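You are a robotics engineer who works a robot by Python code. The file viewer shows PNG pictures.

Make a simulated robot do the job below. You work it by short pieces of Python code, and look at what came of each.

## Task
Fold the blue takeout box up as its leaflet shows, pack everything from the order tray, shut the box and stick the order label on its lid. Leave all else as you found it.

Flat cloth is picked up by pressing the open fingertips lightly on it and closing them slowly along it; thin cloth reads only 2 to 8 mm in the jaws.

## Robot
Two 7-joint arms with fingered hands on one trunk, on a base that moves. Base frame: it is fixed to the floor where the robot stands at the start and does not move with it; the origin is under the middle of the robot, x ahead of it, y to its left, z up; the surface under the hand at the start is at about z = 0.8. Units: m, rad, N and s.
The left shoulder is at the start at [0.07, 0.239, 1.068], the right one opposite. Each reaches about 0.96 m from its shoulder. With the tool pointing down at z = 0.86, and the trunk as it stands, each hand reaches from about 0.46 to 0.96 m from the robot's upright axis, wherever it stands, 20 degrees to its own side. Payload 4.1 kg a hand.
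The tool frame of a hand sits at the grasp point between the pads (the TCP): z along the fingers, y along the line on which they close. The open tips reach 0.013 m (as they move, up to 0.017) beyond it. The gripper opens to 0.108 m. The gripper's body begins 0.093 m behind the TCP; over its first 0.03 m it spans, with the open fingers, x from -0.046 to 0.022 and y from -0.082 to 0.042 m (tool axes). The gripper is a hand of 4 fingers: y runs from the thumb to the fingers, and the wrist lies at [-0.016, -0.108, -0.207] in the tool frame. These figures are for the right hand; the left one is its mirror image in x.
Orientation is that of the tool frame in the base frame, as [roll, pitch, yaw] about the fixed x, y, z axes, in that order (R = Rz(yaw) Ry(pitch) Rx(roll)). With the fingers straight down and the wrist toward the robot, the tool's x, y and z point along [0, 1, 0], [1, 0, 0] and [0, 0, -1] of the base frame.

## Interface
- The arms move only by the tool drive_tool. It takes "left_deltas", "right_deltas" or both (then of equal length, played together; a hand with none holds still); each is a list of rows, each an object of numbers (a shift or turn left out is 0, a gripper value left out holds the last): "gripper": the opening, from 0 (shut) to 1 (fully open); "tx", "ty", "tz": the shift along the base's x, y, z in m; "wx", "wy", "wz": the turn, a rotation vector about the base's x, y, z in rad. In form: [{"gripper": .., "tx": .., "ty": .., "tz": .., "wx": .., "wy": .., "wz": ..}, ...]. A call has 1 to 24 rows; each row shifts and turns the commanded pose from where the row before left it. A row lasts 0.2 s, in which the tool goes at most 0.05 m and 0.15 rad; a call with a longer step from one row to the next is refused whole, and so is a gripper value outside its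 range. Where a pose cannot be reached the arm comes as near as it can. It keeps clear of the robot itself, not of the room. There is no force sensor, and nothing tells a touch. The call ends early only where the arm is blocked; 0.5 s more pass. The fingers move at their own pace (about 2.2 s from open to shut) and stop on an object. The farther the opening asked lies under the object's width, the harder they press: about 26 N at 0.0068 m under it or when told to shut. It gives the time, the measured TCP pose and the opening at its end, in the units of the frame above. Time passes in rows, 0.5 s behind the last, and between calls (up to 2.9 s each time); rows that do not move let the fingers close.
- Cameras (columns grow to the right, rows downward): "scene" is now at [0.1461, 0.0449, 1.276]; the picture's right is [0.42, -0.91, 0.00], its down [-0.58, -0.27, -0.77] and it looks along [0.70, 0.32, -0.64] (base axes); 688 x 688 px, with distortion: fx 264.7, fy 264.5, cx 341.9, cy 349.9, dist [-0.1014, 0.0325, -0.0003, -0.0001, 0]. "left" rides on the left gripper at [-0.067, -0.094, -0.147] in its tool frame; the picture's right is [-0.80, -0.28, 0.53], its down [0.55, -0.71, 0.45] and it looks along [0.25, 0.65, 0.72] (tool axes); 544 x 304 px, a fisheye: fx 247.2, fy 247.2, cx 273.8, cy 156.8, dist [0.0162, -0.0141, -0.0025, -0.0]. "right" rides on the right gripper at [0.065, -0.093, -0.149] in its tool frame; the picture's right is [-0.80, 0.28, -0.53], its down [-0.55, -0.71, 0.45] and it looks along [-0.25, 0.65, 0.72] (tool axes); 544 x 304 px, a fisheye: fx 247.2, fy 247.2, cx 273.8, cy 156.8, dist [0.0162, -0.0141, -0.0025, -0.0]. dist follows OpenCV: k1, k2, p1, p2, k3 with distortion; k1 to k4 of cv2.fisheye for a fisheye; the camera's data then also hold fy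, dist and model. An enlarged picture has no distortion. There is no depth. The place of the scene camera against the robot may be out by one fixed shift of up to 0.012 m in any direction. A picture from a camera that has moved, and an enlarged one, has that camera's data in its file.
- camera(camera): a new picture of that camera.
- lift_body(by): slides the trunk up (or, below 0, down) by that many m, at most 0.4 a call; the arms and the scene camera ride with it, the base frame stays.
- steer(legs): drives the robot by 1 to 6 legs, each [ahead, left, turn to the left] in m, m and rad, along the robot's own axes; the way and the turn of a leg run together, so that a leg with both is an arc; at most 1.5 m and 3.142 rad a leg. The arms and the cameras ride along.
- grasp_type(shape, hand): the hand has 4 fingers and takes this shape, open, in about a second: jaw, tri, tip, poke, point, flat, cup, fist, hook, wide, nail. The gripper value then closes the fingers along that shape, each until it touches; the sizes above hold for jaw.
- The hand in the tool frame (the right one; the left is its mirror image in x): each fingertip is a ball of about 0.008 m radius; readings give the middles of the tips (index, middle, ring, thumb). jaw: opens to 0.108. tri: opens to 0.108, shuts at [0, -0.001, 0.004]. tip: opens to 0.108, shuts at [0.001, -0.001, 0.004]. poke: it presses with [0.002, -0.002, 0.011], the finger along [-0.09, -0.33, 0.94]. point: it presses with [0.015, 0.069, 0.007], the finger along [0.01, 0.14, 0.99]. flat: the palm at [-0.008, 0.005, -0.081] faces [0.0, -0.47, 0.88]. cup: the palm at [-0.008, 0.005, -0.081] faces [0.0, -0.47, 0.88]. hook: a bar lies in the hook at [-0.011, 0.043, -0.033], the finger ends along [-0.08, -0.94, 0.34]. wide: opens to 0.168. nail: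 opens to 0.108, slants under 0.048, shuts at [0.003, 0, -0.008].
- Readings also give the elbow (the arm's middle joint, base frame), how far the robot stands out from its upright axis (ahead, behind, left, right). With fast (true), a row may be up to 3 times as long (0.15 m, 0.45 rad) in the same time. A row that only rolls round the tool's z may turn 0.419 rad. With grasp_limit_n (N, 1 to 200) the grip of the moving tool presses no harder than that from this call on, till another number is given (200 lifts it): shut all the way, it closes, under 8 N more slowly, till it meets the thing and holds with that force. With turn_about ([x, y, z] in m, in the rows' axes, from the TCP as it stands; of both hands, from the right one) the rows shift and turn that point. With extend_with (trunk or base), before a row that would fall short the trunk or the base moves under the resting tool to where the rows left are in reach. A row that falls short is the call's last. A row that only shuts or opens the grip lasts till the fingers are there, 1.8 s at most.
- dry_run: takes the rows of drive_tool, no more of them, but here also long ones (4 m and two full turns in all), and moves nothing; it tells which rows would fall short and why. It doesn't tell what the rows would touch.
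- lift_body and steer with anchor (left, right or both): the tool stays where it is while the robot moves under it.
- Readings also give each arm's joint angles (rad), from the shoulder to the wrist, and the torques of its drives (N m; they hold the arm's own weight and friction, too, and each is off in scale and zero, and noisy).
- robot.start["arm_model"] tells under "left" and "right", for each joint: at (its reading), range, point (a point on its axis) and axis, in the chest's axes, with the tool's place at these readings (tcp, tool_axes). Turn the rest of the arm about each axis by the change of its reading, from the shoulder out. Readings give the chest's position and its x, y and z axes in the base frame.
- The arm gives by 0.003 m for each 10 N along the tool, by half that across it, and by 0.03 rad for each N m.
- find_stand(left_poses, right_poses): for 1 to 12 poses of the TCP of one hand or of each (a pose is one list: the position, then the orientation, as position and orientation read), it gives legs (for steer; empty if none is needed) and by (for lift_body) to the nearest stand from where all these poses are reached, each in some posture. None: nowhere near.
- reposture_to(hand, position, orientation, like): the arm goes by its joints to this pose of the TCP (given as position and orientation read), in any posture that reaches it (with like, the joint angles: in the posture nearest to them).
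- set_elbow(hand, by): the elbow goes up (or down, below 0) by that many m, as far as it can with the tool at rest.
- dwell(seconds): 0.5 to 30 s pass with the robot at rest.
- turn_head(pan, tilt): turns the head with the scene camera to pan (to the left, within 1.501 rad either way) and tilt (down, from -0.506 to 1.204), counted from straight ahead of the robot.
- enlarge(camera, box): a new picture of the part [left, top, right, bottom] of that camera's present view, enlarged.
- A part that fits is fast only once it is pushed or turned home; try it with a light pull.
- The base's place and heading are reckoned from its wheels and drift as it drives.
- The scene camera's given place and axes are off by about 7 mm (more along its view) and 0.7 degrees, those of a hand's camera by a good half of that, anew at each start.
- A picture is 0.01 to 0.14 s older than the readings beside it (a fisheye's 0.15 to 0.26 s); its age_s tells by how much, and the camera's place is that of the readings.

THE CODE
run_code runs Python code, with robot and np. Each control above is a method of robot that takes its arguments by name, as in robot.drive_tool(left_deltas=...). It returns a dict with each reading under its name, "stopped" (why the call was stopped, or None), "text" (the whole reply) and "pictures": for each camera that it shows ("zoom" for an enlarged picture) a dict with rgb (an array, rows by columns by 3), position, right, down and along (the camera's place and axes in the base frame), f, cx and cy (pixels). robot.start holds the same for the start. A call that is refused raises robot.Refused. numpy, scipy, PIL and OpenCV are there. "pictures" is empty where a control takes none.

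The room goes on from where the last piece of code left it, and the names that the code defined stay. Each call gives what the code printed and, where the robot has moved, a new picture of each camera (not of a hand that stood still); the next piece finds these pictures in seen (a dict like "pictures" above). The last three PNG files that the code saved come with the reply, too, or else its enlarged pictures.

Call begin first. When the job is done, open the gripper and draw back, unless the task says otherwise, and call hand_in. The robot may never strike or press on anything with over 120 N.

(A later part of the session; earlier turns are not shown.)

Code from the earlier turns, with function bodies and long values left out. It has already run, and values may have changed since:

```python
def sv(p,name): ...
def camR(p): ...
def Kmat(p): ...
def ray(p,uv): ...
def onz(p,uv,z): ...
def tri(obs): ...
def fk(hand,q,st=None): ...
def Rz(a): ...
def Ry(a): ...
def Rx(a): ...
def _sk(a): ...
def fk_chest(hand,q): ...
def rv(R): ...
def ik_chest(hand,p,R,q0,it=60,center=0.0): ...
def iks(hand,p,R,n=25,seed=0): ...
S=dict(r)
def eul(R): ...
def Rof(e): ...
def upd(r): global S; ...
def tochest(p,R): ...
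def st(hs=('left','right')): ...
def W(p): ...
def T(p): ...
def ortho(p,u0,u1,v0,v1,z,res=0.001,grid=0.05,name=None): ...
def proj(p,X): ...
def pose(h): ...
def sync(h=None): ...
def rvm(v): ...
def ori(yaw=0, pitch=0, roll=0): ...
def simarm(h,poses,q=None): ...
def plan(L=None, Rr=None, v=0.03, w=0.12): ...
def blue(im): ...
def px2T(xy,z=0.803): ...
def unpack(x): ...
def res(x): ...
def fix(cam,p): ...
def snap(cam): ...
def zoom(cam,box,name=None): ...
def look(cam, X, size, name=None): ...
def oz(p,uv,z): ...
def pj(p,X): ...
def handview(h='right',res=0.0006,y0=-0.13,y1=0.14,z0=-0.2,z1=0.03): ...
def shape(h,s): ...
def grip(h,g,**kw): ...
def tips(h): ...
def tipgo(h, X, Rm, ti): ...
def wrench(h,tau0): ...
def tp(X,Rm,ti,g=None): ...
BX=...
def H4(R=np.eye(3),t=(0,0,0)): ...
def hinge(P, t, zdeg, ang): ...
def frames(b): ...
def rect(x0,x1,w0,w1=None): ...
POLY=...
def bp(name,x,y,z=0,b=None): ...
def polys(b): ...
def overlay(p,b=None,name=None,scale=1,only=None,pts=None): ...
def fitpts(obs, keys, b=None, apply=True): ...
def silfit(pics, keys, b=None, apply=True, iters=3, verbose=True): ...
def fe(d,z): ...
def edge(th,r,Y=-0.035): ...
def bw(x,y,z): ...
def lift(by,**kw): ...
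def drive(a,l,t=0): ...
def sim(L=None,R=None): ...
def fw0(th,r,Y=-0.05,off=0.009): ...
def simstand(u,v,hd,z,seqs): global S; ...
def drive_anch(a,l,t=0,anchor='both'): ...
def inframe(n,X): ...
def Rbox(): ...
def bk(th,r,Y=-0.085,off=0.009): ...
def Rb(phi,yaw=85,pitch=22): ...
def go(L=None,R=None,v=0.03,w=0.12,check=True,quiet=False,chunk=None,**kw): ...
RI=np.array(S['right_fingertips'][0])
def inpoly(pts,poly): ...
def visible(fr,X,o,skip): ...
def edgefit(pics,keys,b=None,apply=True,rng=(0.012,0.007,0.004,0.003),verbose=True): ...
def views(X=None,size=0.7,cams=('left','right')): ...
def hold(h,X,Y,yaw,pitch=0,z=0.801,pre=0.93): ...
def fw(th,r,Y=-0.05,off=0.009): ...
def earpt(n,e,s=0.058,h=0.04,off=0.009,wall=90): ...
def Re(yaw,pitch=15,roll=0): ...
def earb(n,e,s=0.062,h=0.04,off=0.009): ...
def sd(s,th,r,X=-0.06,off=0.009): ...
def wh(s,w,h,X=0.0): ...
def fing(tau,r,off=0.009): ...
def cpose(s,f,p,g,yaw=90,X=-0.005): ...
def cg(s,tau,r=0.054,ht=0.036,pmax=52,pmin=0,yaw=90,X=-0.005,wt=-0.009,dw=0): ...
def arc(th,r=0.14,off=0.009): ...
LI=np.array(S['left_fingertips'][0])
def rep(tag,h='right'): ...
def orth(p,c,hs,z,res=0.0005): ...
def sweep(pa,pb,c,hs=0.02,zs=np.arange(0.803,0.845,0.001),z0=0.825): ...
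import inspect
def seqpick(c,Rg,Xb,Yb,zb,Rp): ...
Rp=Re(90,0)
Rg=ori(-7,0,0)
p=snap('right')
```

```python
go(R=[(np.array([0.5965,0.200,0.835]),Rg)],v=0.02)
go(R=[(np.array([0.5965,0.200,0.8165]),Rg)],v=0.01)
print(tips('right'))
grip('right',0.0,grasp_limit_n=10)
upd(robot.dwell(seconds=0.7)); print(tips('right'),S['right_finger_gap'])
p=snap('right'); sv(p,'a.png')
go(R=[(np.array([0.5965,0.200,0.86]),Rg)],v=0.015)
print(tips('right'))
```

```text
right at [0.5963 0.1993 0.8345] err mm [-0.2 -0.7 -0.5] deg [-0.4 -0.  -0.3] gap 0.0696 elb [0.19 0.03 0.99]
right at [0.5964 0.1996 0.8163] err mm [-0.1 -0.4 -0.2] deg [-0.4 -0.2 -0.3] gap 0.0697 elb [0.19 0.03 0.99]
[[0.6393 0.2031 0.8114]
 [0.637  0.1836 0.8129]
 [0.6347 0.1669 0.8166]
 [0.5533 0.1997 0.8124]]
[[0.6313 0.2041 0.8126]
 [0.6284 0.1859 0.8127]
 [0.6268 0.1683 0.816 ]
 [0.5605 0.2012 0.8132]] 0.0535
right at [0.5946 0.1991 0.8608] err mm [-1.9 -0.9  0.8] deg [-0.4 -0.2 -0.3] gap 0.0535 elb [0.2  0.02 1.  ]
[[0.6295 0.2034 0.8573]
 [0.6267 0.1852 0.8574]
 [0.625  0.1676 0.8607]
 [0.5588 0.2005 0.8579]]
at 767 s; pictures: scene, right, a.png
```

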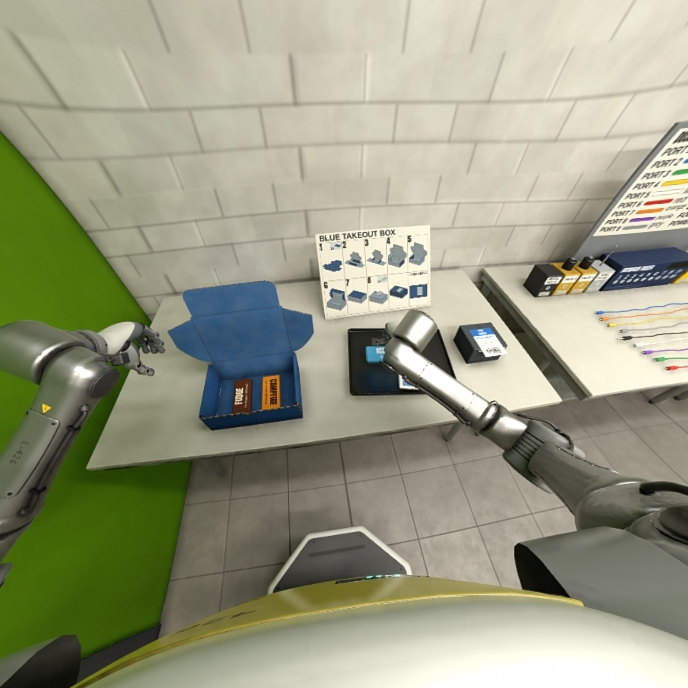

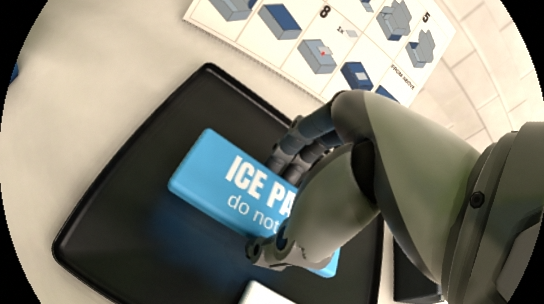

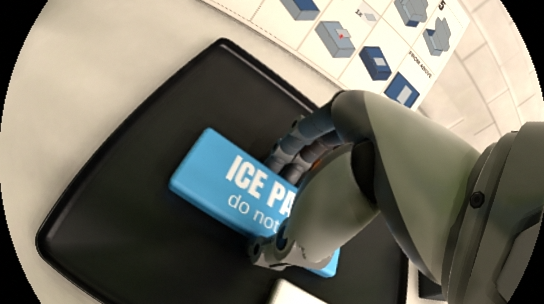

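```python
Rp=Re(0,0)
go(R=[(np.array([0.58,0.20,0.94]),Rg),(np.array([0.525,0.30,0.94]),ori(0)),(bw(-0.003,0.005,0.93),Rp),(bw(0.006,0.005,0.89),Rp)],v=0.03)
p=snap('left'); overlay(p,name='b.png',scale=2)
go(R=[(bw(0.006,0.005,0.85),Rp),(bw(0.006,0.005,0.835),Rp)],v=0.015)
grip('right',0.62)
print(tips('right'))
go(R=[(bw(0.004,0.005,0.87),Rp),(bw(-0.005,0.005,0.94),Rp)],v=0.025)
p=snap('left'); overlay(p,name='a.png',scale=2)
```

```text
right at [0.5343 0.6101 0.8906] err mm [ 0.9 -0.5  0.6] deg [-0.   0.1  0.1] gap 0.0534 elb [0.32 0.27 1.05]
right at [0.5339 0.61   0.8355] err mm [ 0.6 -0.7  0.5] deg [-0.   0.1  0.1] gap 0.0534 elb [0.31 0.27 1.05]
[[0.5741 0.6203 0.8305]
 [0.5745 0.6026 0.8313]
 [0.5756 0.5837 0.8357]
 [0.4915 0.6056 0.8329]]
right at [0.5219 0.6097 0.942 ] err mm [-0.5 -0.7  2. ] deg [0.1 0.2 0.1] gap 0.067 elb [0.34 0.27 1.07]
at 776 s; pictures: scene, right, b.png, a.png
```

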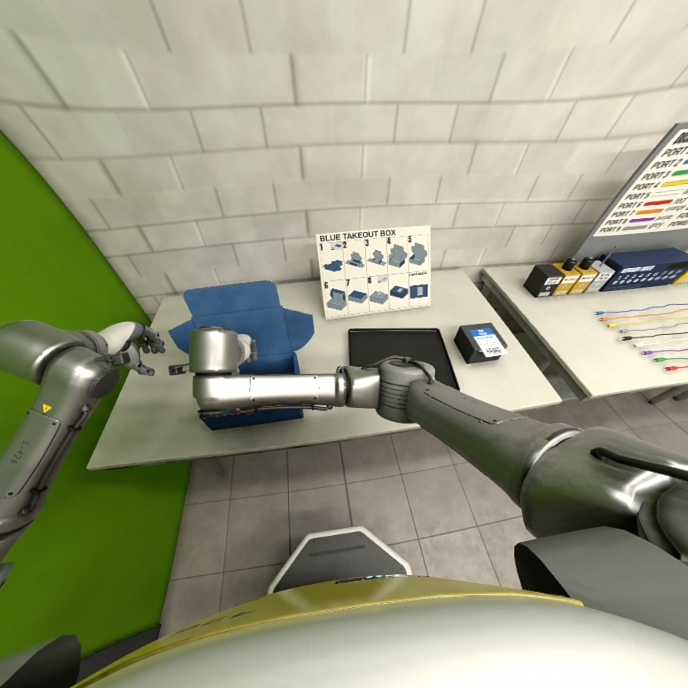

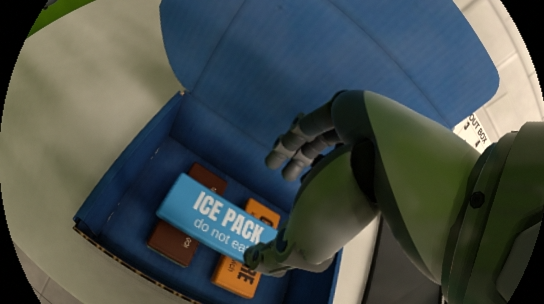

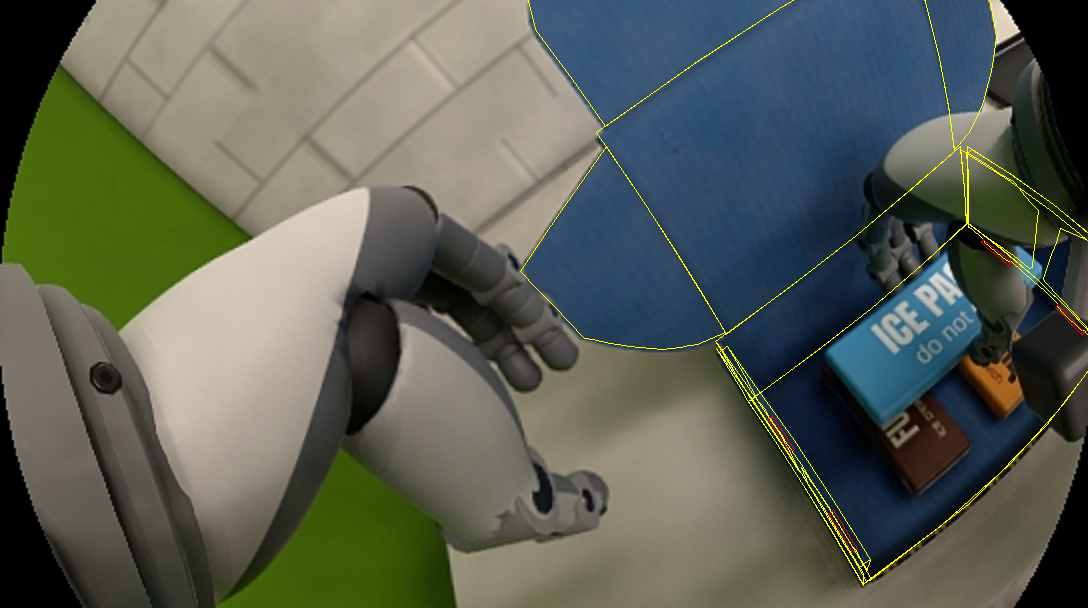

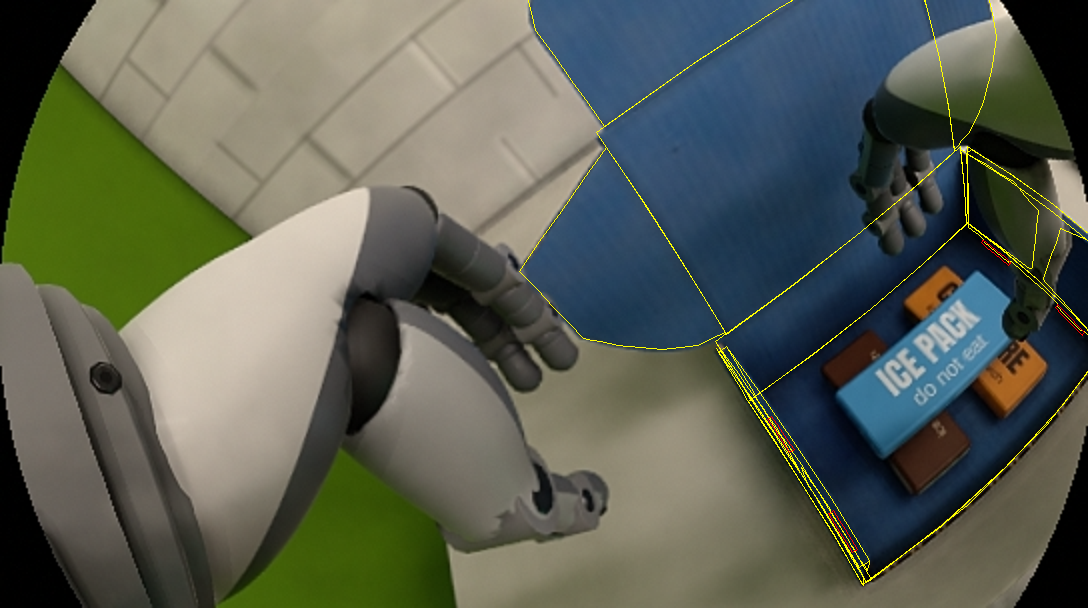

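```python
Rg=ori(-13,0,0)
go(R=[(np.array([0.52,0.30,0.94]),ori(0)),(np.array([0.51,0.10,0.90]),ori(0),0.6),(np.array([0.51,0.06,0.88]),ori(10),0.6)],v=0.035)
pa=snap('right'); 
o=ortho(pa,0.44,0.58,0.04,0.22,0.811,res=0.0003,grid=0.02,name='o1.png')
z=look('right',np.array([0.50,0.13,0.81]),0.14,'b.png')
print(tips('right'))
```

```text
right at [0.5088 0.059  0.8776] err mm [-1.2 -1.  -2.4] deg [-0.4 -0.2 -0.4] gap 0.0655 elb [ 0.12 -0.15  1.16]
[[0.5466 0.0751 0.872 ]
 [0.5501 0.0568 0.8742]
 [0.554  0.0383 0.8782]
 [0.4699 0.0491 0.8745]]
at 780 s; pictures: scene, right, o1.png, b.png
```

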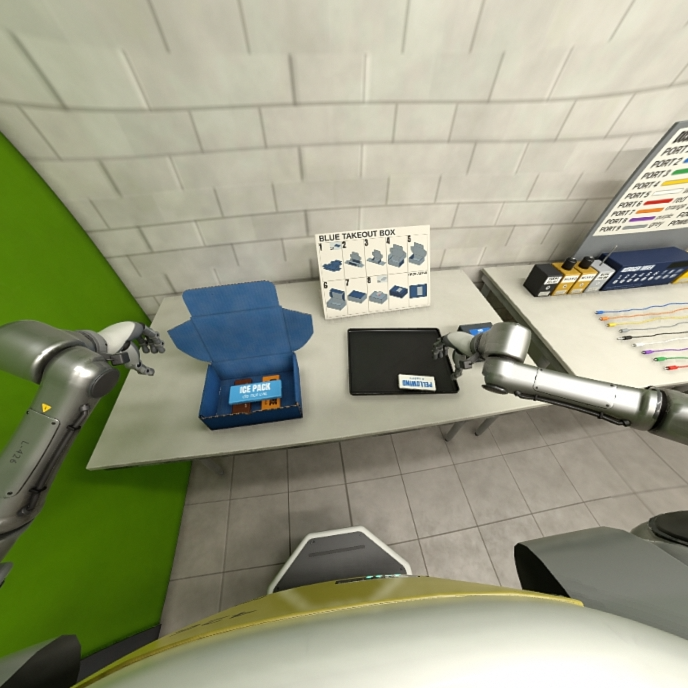

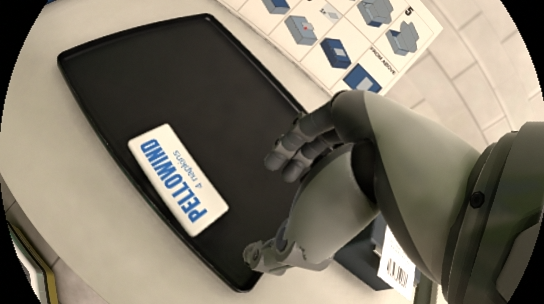

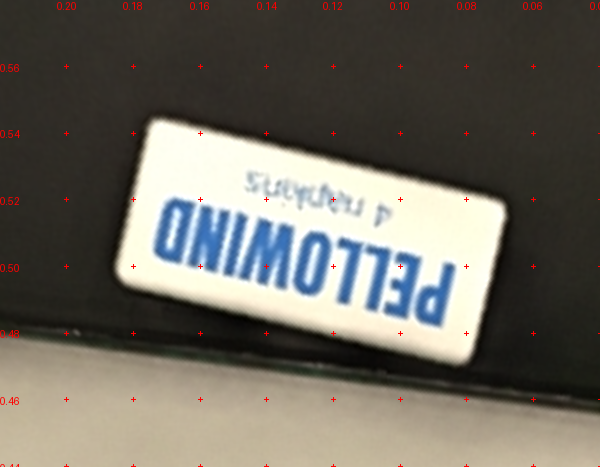

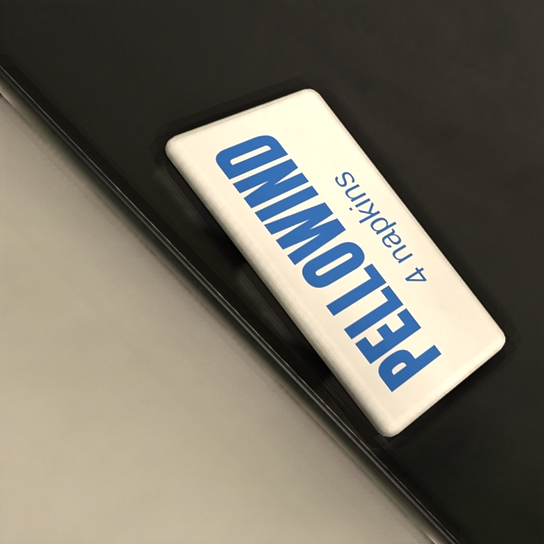

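```python
Rg=ori(77,0,0)
go(R=[(np.array([0.51,0.10,0.90]),ori(40)),(np.array([0.503,0.127,0.88]),Rg)],v=0.03)
shape('right','wide')
for g in [0.85,0.75,0.68,0.62,0.78]:
    grip('right',g,grasp_limit_n=200); upd(robot.dwell(seconds=0.5))
    P,Rm=pose('right')[:2]
    print(g,S['right_finger_gap'],((tips('right')-P)@Rm).round(4).tolist())
```

```text
right at [0.5034 0.1261 0.8803] err mm [ 0.4 -0.9  0.3] deg [-0.  -0.2 -0.1] gap 0.0655 elb [ 0.22 -0.14  1.24]
0.85 0.1408 [[0.0087, 0.0787, -0.008], [-0.0107, 0.0792, -0.0066], [-0.0277, 0.0785, -0.0104], [-0.0088, -0.0781, -0.0061]]
0.75 0.1258 [[0.009, 0.0702, -0.0023], [-0.0106, 0.0707, -0.0012], [-0.0278, 0.071, -0.0052], [-0.0084, -0.0698, -0.0027]]
0.68 0.1124 [[0.0093, 0.0644, 0.0034], [-0.0094, 0.0649, 0.003], [-0.0273, 0.0647, -0.0019], [-0.0078, -0.0631, -0.0002]]
0.62 0.1047 [[0.0075, 0.0606, 0.0038], [-0.0091, 0.0604, 0.0042], [-0.0287, 0.0602, 0.0001], [-0.0063, -0.0582, 0.0021]]
0.78 0.1304 [[0.0079, 0.0736, -0.0026], [-0.0098, 0.073, -0.0036], [-0.0287, 0.074, -0.0069], [-0.0091, -0.0718, -0.0044]]
at 792 s; pictures: scene, right
```

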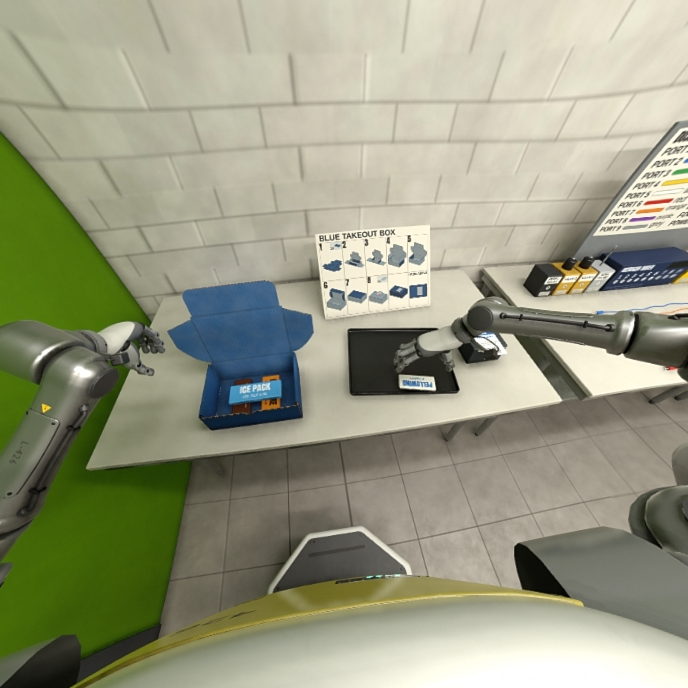

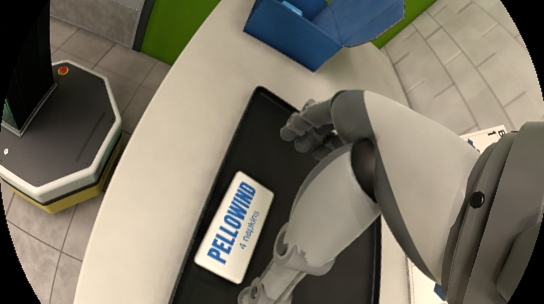

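```python
Rg=ori(77,1.4,0)
go(R=[(np.array([0.5026,0.1276,0.83]),Rg)],v=0.02)
p=snap('right'); o=ortho(p,0.44,0.58,0.04,0.22,0.811,res=0.0004,grid=0.02,name='o1.png')
go(R=[(np.array([0.5026,0.1276,0.8135]),Rg)],v=0.008)
print(tips('right'))
grip('right',0.3,grasp_limit_n=5)
upd(robot.dwell(seconds=0.7)); print(tips('right'),S['right_finger_gap'])
p=snap('right'); sv(p,'a.png')
go(R=[(np.array([0.5046,0.1276,0.835]),Rg)],v=0.008)
print(tips('right'))
z=look('scene',np.array([0.50,0.13,0.82]),0.25,'b.png')
```

```text
right at [0.5018 0.1264 0.831 ] err mm [-0.8 -1.2  1. ] deg [ 0.2  0.1 -0.2] gap 0.1304 elb [ 0.22 -0.13  1.21]
right at [0.5021 0.1243 0.8145] err mm [-0.5 -3.3  1. ] deg [ 0.2 -0.2 -0. ] gap 0.1304 elb [ 0.22 -0.12  1.2 ]
[[0.511  0.1976 0.8191]
 [0.5281 0.193  0.8201]
 [0.5467 0.1897 0.8235]
 [0.4948 0.0522 0.8169]]
[[0.5066 0.1839 0.8125]
 [0.5253 0.1803 0.8125]
 [0.5432 0.1735 0.8165]
 [0.4952 0.0604 0.8119]] 0.1014
right at [0.5048 0.1253 0.8366] err mm [ 0.2 -2.3  1.6] deg [ 0.2 -0.1 -0. ] gap 0.1014 elb [ 0.22 -0.13  1.21]
[[0.5093 0.1858 0.8348]
 [0.5279 0.1812 0.834 ]
 [0.5439 0.1716 0.8374]
 [0.4979 0.0613 0.834 ]]
at 798 s; pictures: scene, right, o1.png, a.png, b.png
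```

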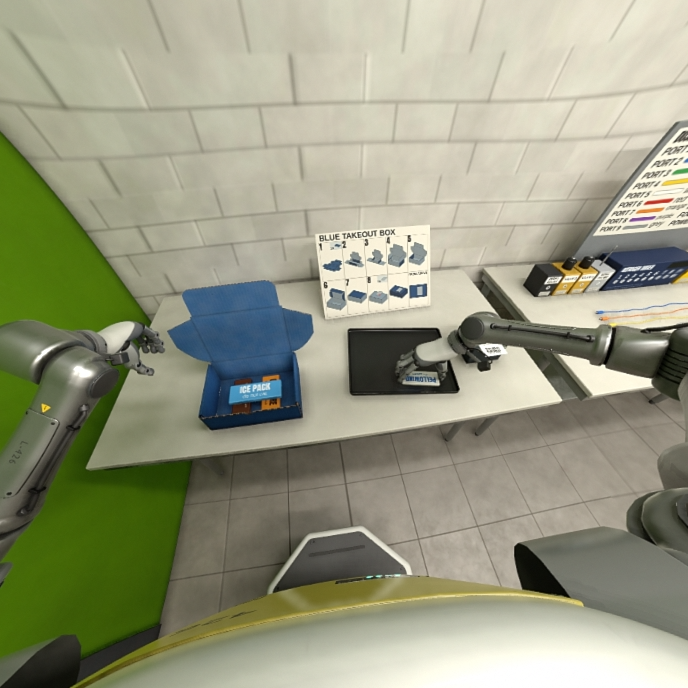

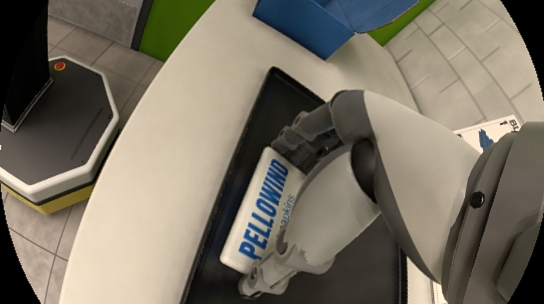

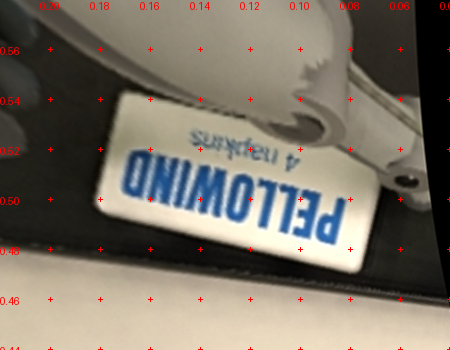

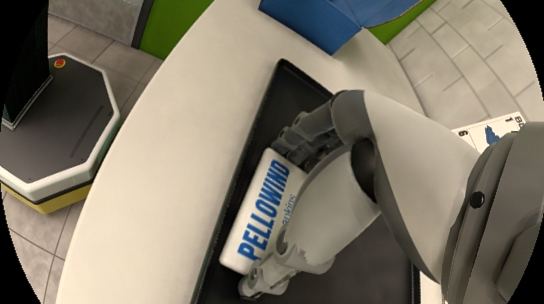

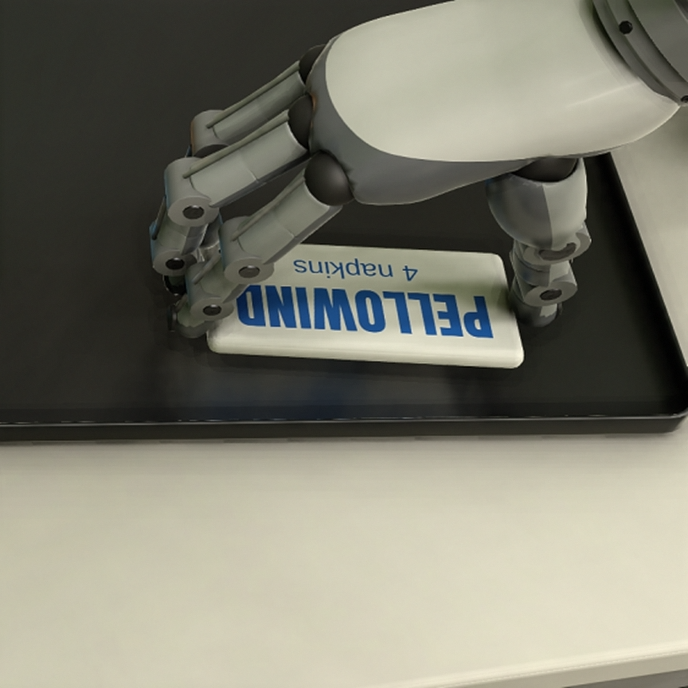

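```python
Rp=Re(90,1.4)
go(R=[(np.array([0.5046,0.1276,0.94]),Rg),(np.array([0.495,0.35,0.94]),Rp),(bw(-0.02,0.002,0.94),Rp),(bw(-0.003,0.002,0.88),Rp)],v=0.028)
p=snap('left'); overlay(p,name='b.png',scale=2)
print(S['right_finger_gap'])
```

```text
right at [0.5236 0.6067 0.8795] err mm [-0.8 -0.7 -0.5] deg [ 0.2  0.  -0.1] gap 0.1027 elb [0.4  0.19 1.15]
0.1027
at 804 s; pictures: scene, right, b.png
```

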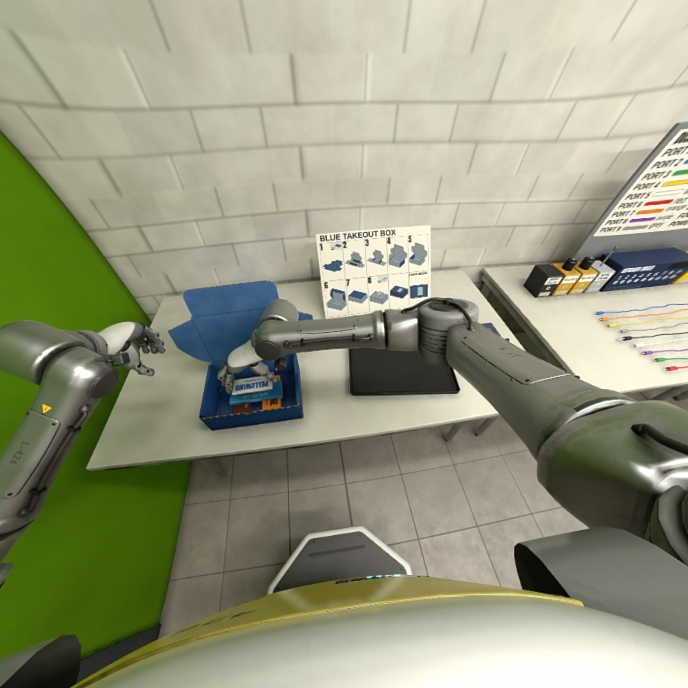

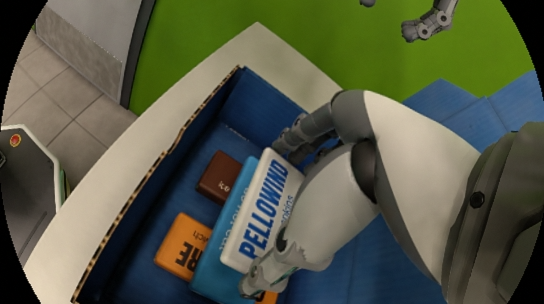

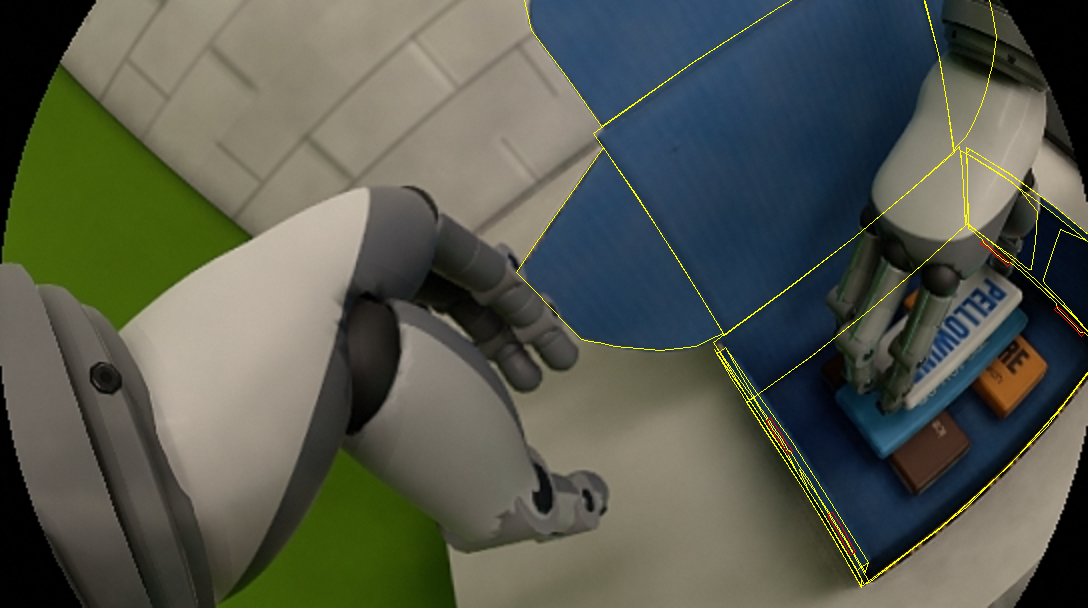

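```python
go(R=[(bw(-0.001,0.002,0.848),Rp)],v=0.01)
grip('right',0.78)
print(tips('right'))
go(R=[(bw(-0.003,0.002,0.89),Rp),(bw(-0.03,0.0,0.96),Rp),(np.array([0.47,0.42,0.98]),ori(60))],v=0.025)
shape('right','jaw')
grip('right',1.0,grasp_limit_n=200)
V=views()
r=edgefit(V,['u','v','yaw','F','B'])
z=look('scene',bw(0,0,0.86),0.4,'b.png')
z=look('scene',np.array([0.61,0.12,0.8]),0.5,'c.png')
```

```text
right at [0.5282 0.6069 0.8536] err mm [ 1.7 -0.6  5.6] deg [ 0.6 -0.2 -0.1] gap 0.1014 elb [0.39 0.19 1.14]
[[0.5164 0.6806 0.8548]
 [0.5353 0.6808 0.8542]
 [0.5528 0.6809 0.8573]
 [0.5377 0.5354 0.8508]]
right at [0.4717 0.4166 0.9811] err mm [ 1.7 -3.4  1.1] deg [ 0.1 -0.1  0. ] gap 0.1308 elb [ 0.33 -0.02  1.17]
{'u': 0.5271, 'v': 0.6054, 'yaw': 1.5, 'F': 85.2, 'B': 85.2} n 638 inl 354
at 812 s; pictures: scene, right, b.png, c.png
```

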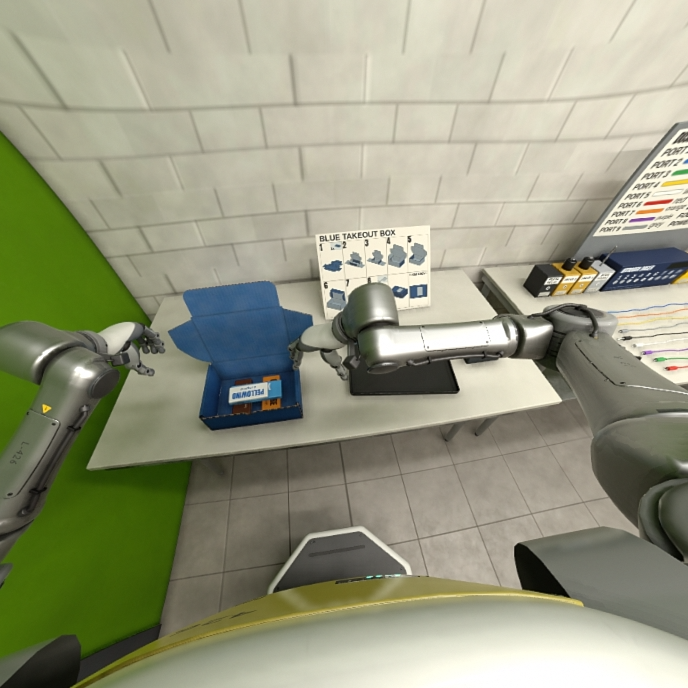

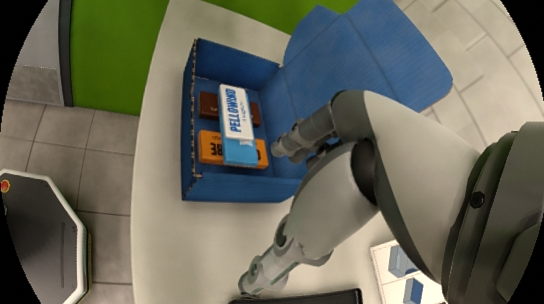

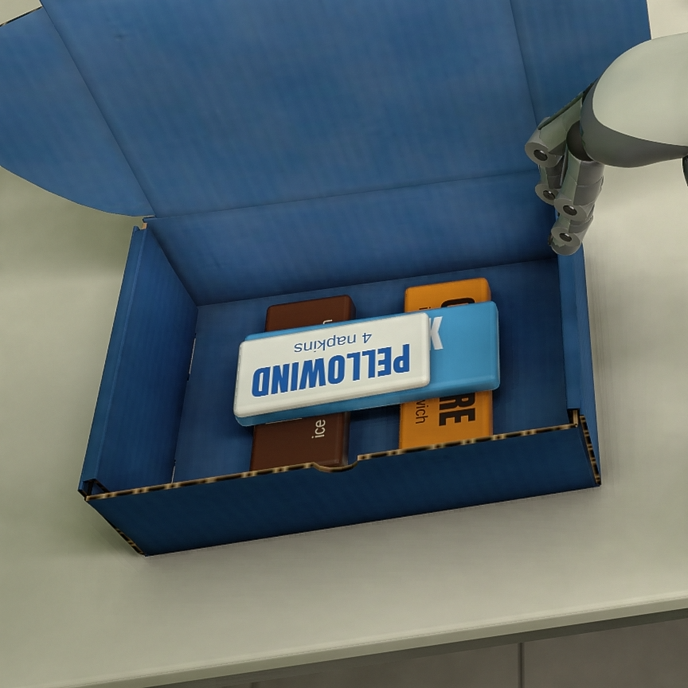

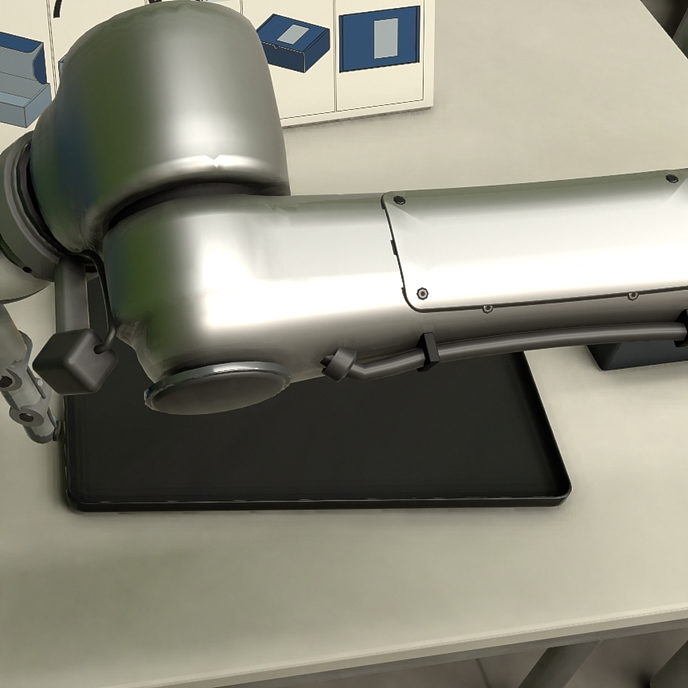

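```python
V=views(bw(0.05,0,0.96),0.7)
r=edgefit(V,['u','v','yaw','F','B','LID','TK','DL','DR'])
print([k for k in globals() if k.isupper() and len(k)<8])
try:
    for k,vv in polys().items(): print(k,np.round(vv,4).tolist())
except Exception as e: print('E',e, type(polys))
print(S['trunk travel left (down, up)'])
for k in ['LID','TK','DL','DR']:
    print(k,bp(k,0,0,0).round(4),(bp(k,1,0,0)-bp(k,0,0,0)).round(3),(bp(k,0,1,0)-bp(k,0,0,0)).round(3),(bp(k,0,0,1)-bp(k,0,0,0)).round(3))
overlay(V[0],name='a.png')
```

```text
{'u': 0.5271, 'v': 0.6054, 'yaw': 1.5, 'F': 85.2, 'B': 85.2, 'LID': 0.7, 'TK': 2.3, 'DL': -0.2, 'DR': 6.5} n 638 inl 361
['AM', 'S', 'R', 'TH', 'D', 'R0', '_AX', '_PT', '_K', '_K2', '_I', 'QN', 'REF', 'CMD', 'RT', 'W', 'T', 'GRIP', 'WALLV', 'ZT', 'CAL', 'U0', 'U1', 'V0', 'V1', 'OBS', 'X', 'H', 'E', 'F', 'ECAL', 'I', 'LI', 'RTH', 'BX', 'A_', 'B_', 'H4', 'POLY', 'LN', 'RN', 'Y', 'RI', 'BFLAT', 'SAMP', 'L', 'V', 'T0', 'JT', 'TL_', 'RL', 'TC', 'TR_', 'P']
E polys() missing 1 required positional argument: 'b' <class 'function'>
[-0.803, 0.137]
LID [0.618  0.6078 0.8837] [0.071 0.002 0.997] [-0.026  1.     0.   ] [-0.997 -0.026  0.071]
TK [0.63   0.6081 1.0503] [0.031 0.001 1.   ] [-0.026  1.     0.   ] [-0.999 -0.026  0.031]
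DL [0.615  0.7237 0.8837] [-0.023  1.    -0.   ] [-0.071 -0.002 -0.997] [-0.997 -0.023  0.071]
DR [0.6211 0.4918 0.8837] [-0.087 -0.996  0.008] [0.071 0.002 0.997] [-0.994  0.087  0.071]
at 812 s; pictures: a.png
```

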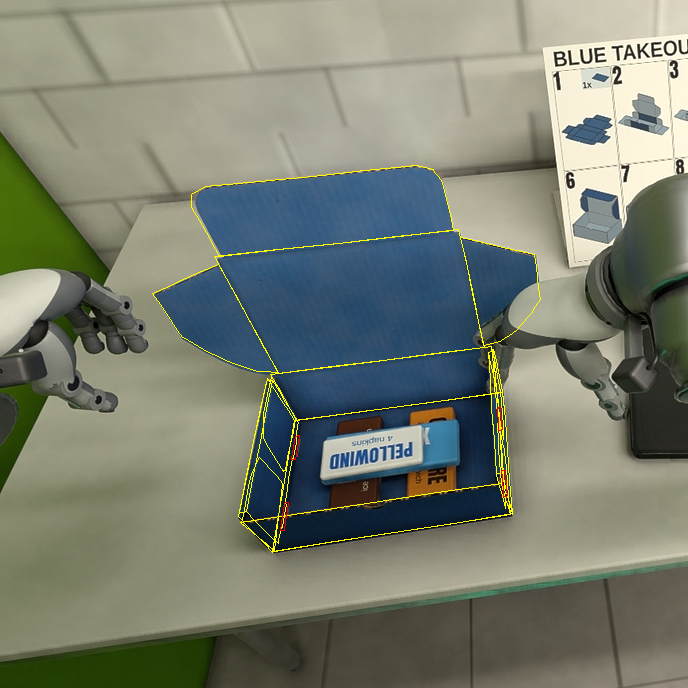

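```python
for k,vv in POLY.items(): print(k,np.round(np.array(vv),4).tolist())
import dis
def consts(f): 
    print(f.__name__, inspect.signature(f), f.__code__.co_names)
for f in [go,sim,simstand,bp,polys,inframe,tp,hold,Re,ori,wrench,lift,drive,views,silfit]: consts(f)
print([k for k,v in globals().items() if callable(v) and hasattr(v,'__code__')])
for k in ['TL','IL','SL','F','B']:
    print(k,bp(k,0,0,0).round(4),(bp(k,1,0,0)-bp(k,0,0,0)).round(3))
```

```text
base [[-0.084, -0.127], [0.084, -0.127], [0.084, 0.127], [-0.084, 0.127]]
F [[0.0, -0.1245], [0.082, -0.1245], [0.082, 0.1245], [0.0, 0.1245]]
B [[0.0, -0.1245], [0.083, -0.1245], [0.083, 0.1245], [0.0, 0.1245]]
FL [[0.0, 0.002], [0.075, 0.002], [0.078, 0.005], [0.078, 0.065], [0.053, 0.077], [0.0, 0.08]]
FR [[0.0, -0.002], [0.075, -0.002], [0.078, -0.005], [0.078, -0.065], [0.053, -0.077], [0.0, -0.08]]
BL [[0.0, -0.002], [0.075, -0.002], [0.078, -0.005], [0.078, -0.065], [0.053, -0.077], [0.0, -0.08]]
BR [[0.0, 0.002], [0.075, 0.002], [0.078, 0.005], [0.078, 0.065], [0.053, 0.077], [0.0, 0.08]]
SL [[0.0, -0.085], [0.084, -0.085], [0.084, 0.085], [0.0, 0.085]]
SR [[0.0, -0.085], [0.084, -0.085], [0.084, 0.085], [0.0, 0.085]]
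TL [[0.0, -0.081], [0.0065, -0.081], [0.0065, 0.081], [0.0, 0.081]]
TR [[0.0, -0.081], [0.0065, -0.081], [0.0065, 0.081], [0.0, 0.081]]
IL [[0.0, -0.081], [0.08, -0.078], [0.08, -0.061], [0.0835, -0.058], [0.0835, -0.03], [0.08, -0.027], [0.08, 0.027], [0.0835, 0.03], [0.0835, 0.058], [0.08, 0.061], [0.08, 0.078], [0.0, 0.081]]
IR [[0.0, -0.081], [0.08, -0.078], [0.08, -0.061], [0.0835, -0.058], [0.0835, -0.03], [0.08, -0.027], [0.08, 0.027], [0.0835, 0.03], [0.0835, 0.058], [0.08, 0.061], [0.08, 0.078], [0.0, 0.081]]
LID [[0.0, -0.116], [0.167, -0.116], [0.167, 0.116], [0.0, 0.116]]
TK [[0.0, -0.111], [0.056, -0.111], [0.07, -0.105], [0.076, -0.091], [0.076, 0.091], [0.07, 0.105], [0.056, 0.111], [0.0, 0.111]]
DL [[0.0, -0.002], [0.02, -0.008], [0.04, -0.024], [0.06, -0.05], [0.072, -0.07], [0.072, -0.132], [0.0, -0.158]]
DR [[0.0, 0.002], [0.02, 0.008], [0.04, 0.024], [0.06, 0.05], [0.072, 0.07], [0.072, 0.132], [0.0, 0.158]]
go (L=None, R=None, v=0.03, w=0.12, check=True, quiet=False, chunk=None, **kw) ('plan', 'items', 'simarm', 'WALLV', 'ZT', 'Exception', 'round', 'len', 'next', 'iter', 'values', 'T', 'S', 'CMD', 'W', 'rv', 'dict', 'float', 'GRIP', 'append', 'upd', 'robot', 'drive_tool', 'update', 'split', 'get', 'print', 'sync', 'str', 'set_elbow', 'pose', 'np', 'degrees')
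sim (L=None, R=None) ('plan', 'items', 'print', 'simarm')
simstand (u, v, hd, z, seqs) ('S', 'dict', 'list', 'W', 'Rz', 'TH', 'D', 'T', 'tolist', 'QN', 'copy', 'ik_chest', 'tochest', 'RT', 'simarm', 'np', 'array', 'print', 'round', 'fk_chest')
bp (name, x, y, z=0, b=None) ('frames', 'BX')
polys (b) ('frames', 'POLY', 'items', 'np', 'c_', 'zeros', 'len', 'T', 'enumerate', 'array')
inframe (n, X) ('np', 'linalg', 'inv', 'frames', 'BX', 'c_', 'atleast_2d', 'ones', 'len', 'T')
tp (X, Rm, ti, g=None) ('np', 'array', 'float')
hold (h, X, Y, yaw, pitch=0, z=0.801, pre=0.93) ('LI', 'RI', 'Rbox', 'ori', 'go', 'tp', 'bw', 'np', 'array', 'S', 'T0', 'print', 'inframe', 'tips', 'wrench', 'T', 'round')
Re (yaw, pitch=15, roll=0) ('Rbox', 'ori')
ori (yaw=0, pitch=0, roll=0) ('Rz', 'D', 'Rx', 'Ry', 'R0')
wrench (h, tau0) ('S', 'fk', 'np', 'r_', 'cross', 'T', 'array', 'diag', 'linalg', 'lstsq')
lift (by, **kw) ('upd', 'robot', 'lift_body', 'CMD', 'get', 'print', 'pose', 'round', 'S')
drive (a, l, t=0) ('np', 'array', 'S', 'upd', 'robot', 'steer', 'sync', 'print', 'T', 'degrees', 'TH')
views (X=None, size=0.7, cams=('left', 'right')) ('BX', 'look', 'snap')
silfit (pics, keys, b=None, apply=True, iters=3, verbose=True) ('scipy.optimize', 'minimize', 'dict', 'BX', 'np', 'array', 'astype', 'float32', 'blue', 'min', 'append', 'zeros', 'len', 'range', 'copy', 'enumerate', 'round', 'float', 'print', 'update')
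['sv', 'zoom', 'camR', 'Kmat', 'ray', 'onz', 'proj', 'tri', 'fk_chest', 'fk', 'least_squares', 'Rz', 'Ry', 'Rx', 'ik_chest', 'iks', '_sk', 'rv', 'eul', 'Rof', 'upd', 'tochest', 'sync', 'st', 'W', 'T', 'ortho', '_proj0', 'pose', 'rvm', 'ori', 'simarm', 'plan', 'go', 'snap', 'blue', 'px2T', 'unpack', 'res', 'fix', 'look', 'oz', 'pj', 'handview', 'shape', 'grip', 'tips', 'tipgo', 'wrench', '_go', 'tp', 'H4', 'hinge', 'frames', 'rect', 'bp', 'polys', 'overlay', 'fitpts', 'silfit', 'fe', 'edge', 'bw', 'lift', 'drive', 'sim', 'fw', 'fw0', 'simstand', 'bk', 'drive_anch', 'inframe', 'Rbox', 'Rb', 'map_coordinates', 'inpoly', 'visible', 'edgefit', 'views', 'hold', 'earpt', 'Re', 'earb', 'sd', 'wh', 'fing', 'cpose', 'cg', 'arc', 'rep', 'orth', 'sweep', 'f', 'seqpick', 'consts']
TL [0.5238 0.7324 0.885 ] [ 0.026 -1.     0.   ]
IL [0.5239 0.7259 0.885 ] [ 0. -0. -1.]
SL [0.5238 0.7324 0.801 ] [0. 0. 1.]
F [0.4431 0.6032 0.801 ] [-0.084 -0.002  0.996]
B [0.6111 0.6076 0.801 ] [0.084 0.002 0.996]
at 812 s; pictures: none, as the robot has not moved
```

```python
def bb(**k):
    b=dict(BX); b.update(k); return b
PZ=np.array([0,0,0.0035])   # pinch point in tool
def tuck_seq(angles,Y=-0.02,r=0.058,lag=0.08):
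    out=[]
    for a in angles:
        b=bb(TK=a)
        d=BX['B']+BX['LID']-90+a     # direction from vertical
        Rm=Rbox()@ori(0,d*(1-lag),0)
        out.append(tp(bp('TK',r,Y,0,b),Rm,PZ))
    return out
def flap_seq(h,phis,r=0.052,hh=0.112,roll=62,k=0.83,lid=None,off=0.0):
    s=1 if h=='left' else -1; n='DL' if s>0 else 'DR'; out=[]
    for f_ in phis:
        b=bb(**{n:f_}); 
        if lid is not None: b['LID']=lid
        Rm=Rbox()@Ry(np.radians(90-b['B']-b['LID']))@ori(s*f_*k,0,-s*roll)
        out.append(tp(bp(n,r+off,-s*hh,0,b),Rm,PZ))
    return out
def sq_seq(h,fl,r=0.052,hh=0.122,yaw=80,pitch=40):
    s=1 if h=='left' else -1; n='DL' if s>0 else 'DR'; out=[]
    for f_,l in fl:
        b=bb(**{n:f_,'LID':l})
        Rm=Rbox()@ori(-s*yaw,pitch,0)
        out.append(tp(bp(n,r,-s*hh,-0.009,b),Rm,LI if s>0 else RI))
    return out
print(ori(30,0,-60)[:,2].round(2),ori(30,0,-60)[:,1].round(2),LI,RI)
print(flap_seq('left',[0])[0][1].round(2), bp('DL',0,0,1)-bp('DL',0,0,0))
for (u,v,z) in [(-0.10,0.55,1.297),(-0.10,0.58,1.35),(-0.05,0.55,1.35)]:
    print('== stand',u,v,z)
    print('tuck'); simstand(u,v,0,z,[('right',tuck_seq([2,45,95]))])
    print('flaps'); simstand(u,v,0,z,[(h,flap_seq(h,[0,40,75])) for h in ('left','right')])
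    print('squeeze'); simstand(u,v,0,z,[(h,sq_seq(h,[(30,1),(93,1),(93,64)])) for h in ('left','right')])
```

```text
[ 0.43 -0.75 -0.5 ] [0.87 0.5  0.  ] [-0.0154  0.0688 -0.0004] [ 0.0149  0.069  -0.0015]
[[-0.08  1.   -0.01]
 [ 0.47  0.03 -0.88]
 [-0.88 -0.07 -0.47]] [-0.9972 -0.0226  0.0715]
== stand -0.1 0.55 1.297
tuck
  right [ 1.09  0.06 -0.56  1.39  0.27 -1.75  0.83] 0.0 0.26 elb [0.33 0.37 1.14]
  right [ 0.75  0.18 -0.88  1.76 -0.44 -1.4   1.1 ] 0.0 0.579 elb [0.25 0.3  1.03]
  right [ 0.58  0.23 -1.05  1.32 -1.61 -1.18  2.02] 0.0 0.633 elb [0.2  0.27 0.99]
flaps
  left [ 0.48  0.49 -0.01  1.53  1.26 -1.1   0.58] 0.0 0.889 elb [0.18 0.95 1.02]
  left [ 0.24  0.22 -0.08  1.95  0.3  -1.03  1.27] 0.0 0.566 elb [0.09 0.86 0.94]
  left [ 0.19 -0.21 -0.12  1.9  -0.58 -1.05  1.6 ] 0.0 0.195 elb [0.07 0.7  0.94]
  right [ 0.54  0.31 -0.1   1.55  1.06 -1.08  0.67] 0.0 0.713 elb [0.2  0.22 1.  ]
  right [ 0.3   0.   -0.18  1.88  0.1  -1.04  1.27] 0.0 0.406 elb [0.11 0.32 0.94]
  right [ 0.21 -0.37 -0.23  1.75 -0.79 -0.99  1.7 ] 0.0 0.03 elb [0.06 0.46 0.96]
squeeze
  left [ 0.78  0.73 -0.35  0.87  2.19 -1.4  -1.51] 0.0 0.606 elb [0.25 1.   1.13]
  left [ 0.64  0.78 -0.39  1.22  2.2  -1.21 -1.38] 0.0 0.663 elb [0.21 1.02 1.1 ]
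  left [ 0.39  0.76 -0.39  1.34  2.2  -1.15 -1.54] 0.0 0.667 elb [0.14 1.03 1.05]
  right [ 0.82  0.63 -0.49  1.01  2.17 -1.22 -1.43] 0.0 0.689 elb [0.27 0.14 1.12]
  right [ 0.73  0.67 -0.54  1.29  2.15 -1.04 -1.31] 0.0 0.714 elb [0.24 0.12 1.1 ]
  right [ 0.48  0.67 -0.56  1.42  2.13 -0.97 -1.45] 0.0 0.731 elb [0.17 0.1  1.04]
== stand -0.1 0.58 1.35
tuck
  right [ 0.98  0.11 -0.59  1.44  0.25 -1.68  0.82] 0.0 0.331 elb [0.31 0.37 1.16]
  right [ 0.62  0.21 -0.87  1.75 -0.51 -1.27  1.12] 0.0 0.615 elb [0.22 0.31 1.05]
  right [ 0.5   0.24 -0.99  1.22 -1.77 -1.16  2.18] 0.0 0.641 elb [0.17 0.29 1.03]
flaps
  left [ 0.46  0.46 -0.1   1.47  1.26 -0.98  0.52] 0.0 0.858 elb [0.17 0.97 1.06]
  left [ 0.19  0.13 -0.12  1.85  0.23 -0.9   1.23] 0.0 0.536 elb [0.08 0.86 0.98]
  left [ 0.14 -0.37 -0.04  1.76 -0.7  -0.82  1.58] 0.0 0.031 elb [0.04 0.68 1.  ]
  right [ 0.51  0.38 -0.15  1.44  1.2  -0.98  0.53] 0.0 0.779 elb [0.19 0.22 1.06]
  right [ 0.24  0.06 -0.17  1.8   0.17 -0.9   1.22] 0.0 0.459 elb [0.09 0.33 0.99]
  right [ 0.15 -0.37 -0.14  1.69 -0.77 -0.83  1.68] 0.0 0.03 elb [0.04 0.48 1.  ]
squeeze
  left [ 0.78  0.63 -0.36  0.76  2.14 -1.39 -1.61] 0.0 0.616 elb [0.26 0.99 1.16]
  left [ 0.63  0.68 -0.4   1.14  2.15 -1.2  -1.46] 0.0 0.711 elb [0.22 1.02 1.13]
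  left [ 0.41  0.65 -0.41  1.21  2.15 -1.15 -1.63] 0.0 0.717 elb [0.15 1.03 1.08]
  right [ 0.84  0.55 -0.41  0.73  2.13 -1.36 -1.61] 0.0 0.646 elb [0.28 0.19 1.16]
  right [ 0.69  0.61 -0.47  1.11  2.13 -1.16 -1.45] 0.0 0.731 elb [0.24 0.16 1.13]
  right [ 0.47  0.59 -0.49  1.2   2.12 -1.11 -1.61] 0.0 0.739 elb [0.17 0.15 1.08]
== stand -0.05 0.55 1.35
tuck
  right [ 0.93  0.06 -0.63  1.57  0.19 -1.79  0.87] 0.0 0.219 elb [0.34 0.36 1.14]
  right [ 0.61  0.19 -0.98  1.83 -0.56 -1.4   1.16] 0.0 0.589 elb [0.26 0.29 1.05]
  right [ 0.5   0.23 -1.14  1.3  -1.68 -1.29  2.07] 0.0 0.634 elb [0.22 0.27 1.02]
flaps
  left [ 0.32  0.52 -0.06  1.63  1.3  -1.    0.55] 0.0 0.883 elb [0.17 0.97 1.05]
  left [ 0.07  0.18 -0.1   2.    0.29 -0.93  1.21] 0.0 0.516 elb [0.08 0.85 0.98]
  left [-0.   -0.35 -0.08  1.94 -0.61 -0.85  1.49] 0.0 0.056 elb [0.05 0.66 0.99]
  right [ 0.39  0.34 -0.17  1.65  1.07 -1.    0.66] 0.0 0.738 elb [0.2  0.2  1.03]
  right [ 0.12 -0.04 -0.21  1.93  0.07 -0.94  1.2 ] 0.0 0.364 elb [0.09 0.33 0.97]
  right [-0.   -0.37 -0.31  1.78 -0.87 -0.86  1.77] 0.0 0.03 elb [0.05 0.46 1.  ]
squeeze
  left [ 1.06  0.94 -2.01  0.98  0.57  1.22  0.68] 0.0 0.56 elb [0.31 1.03 1.26]
  left [ 1.07  1.02 -1.96  1.28  0.56  1.02  0.59] 0.0 0.61 elb [0.3  1.05 1.28]
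  left [ 0.86  0.98 -1.93  1.31  0.58  0.99  0.36] 0.0 0.634 elb [0.26 1.06 1.22]
  right [ 1.18  0.82 -2.08  1.13  0.69  1.04  0.61] 0.0 0.484 elb [0.35 0.11 1.27]
  right [ 1.18  0.87 -2.02  1.37  0.7   0.86  0.5 ] 0.0 0.546 elb [0.34 0.1  1.28]
  right [ 0.96  0.84 -1.98  1.41  0.72  0.83  0.27] 0.0 0.581 elb [0.31 0.09 1.21]
at 812 s; pictures: none, as the robot has not moved
```

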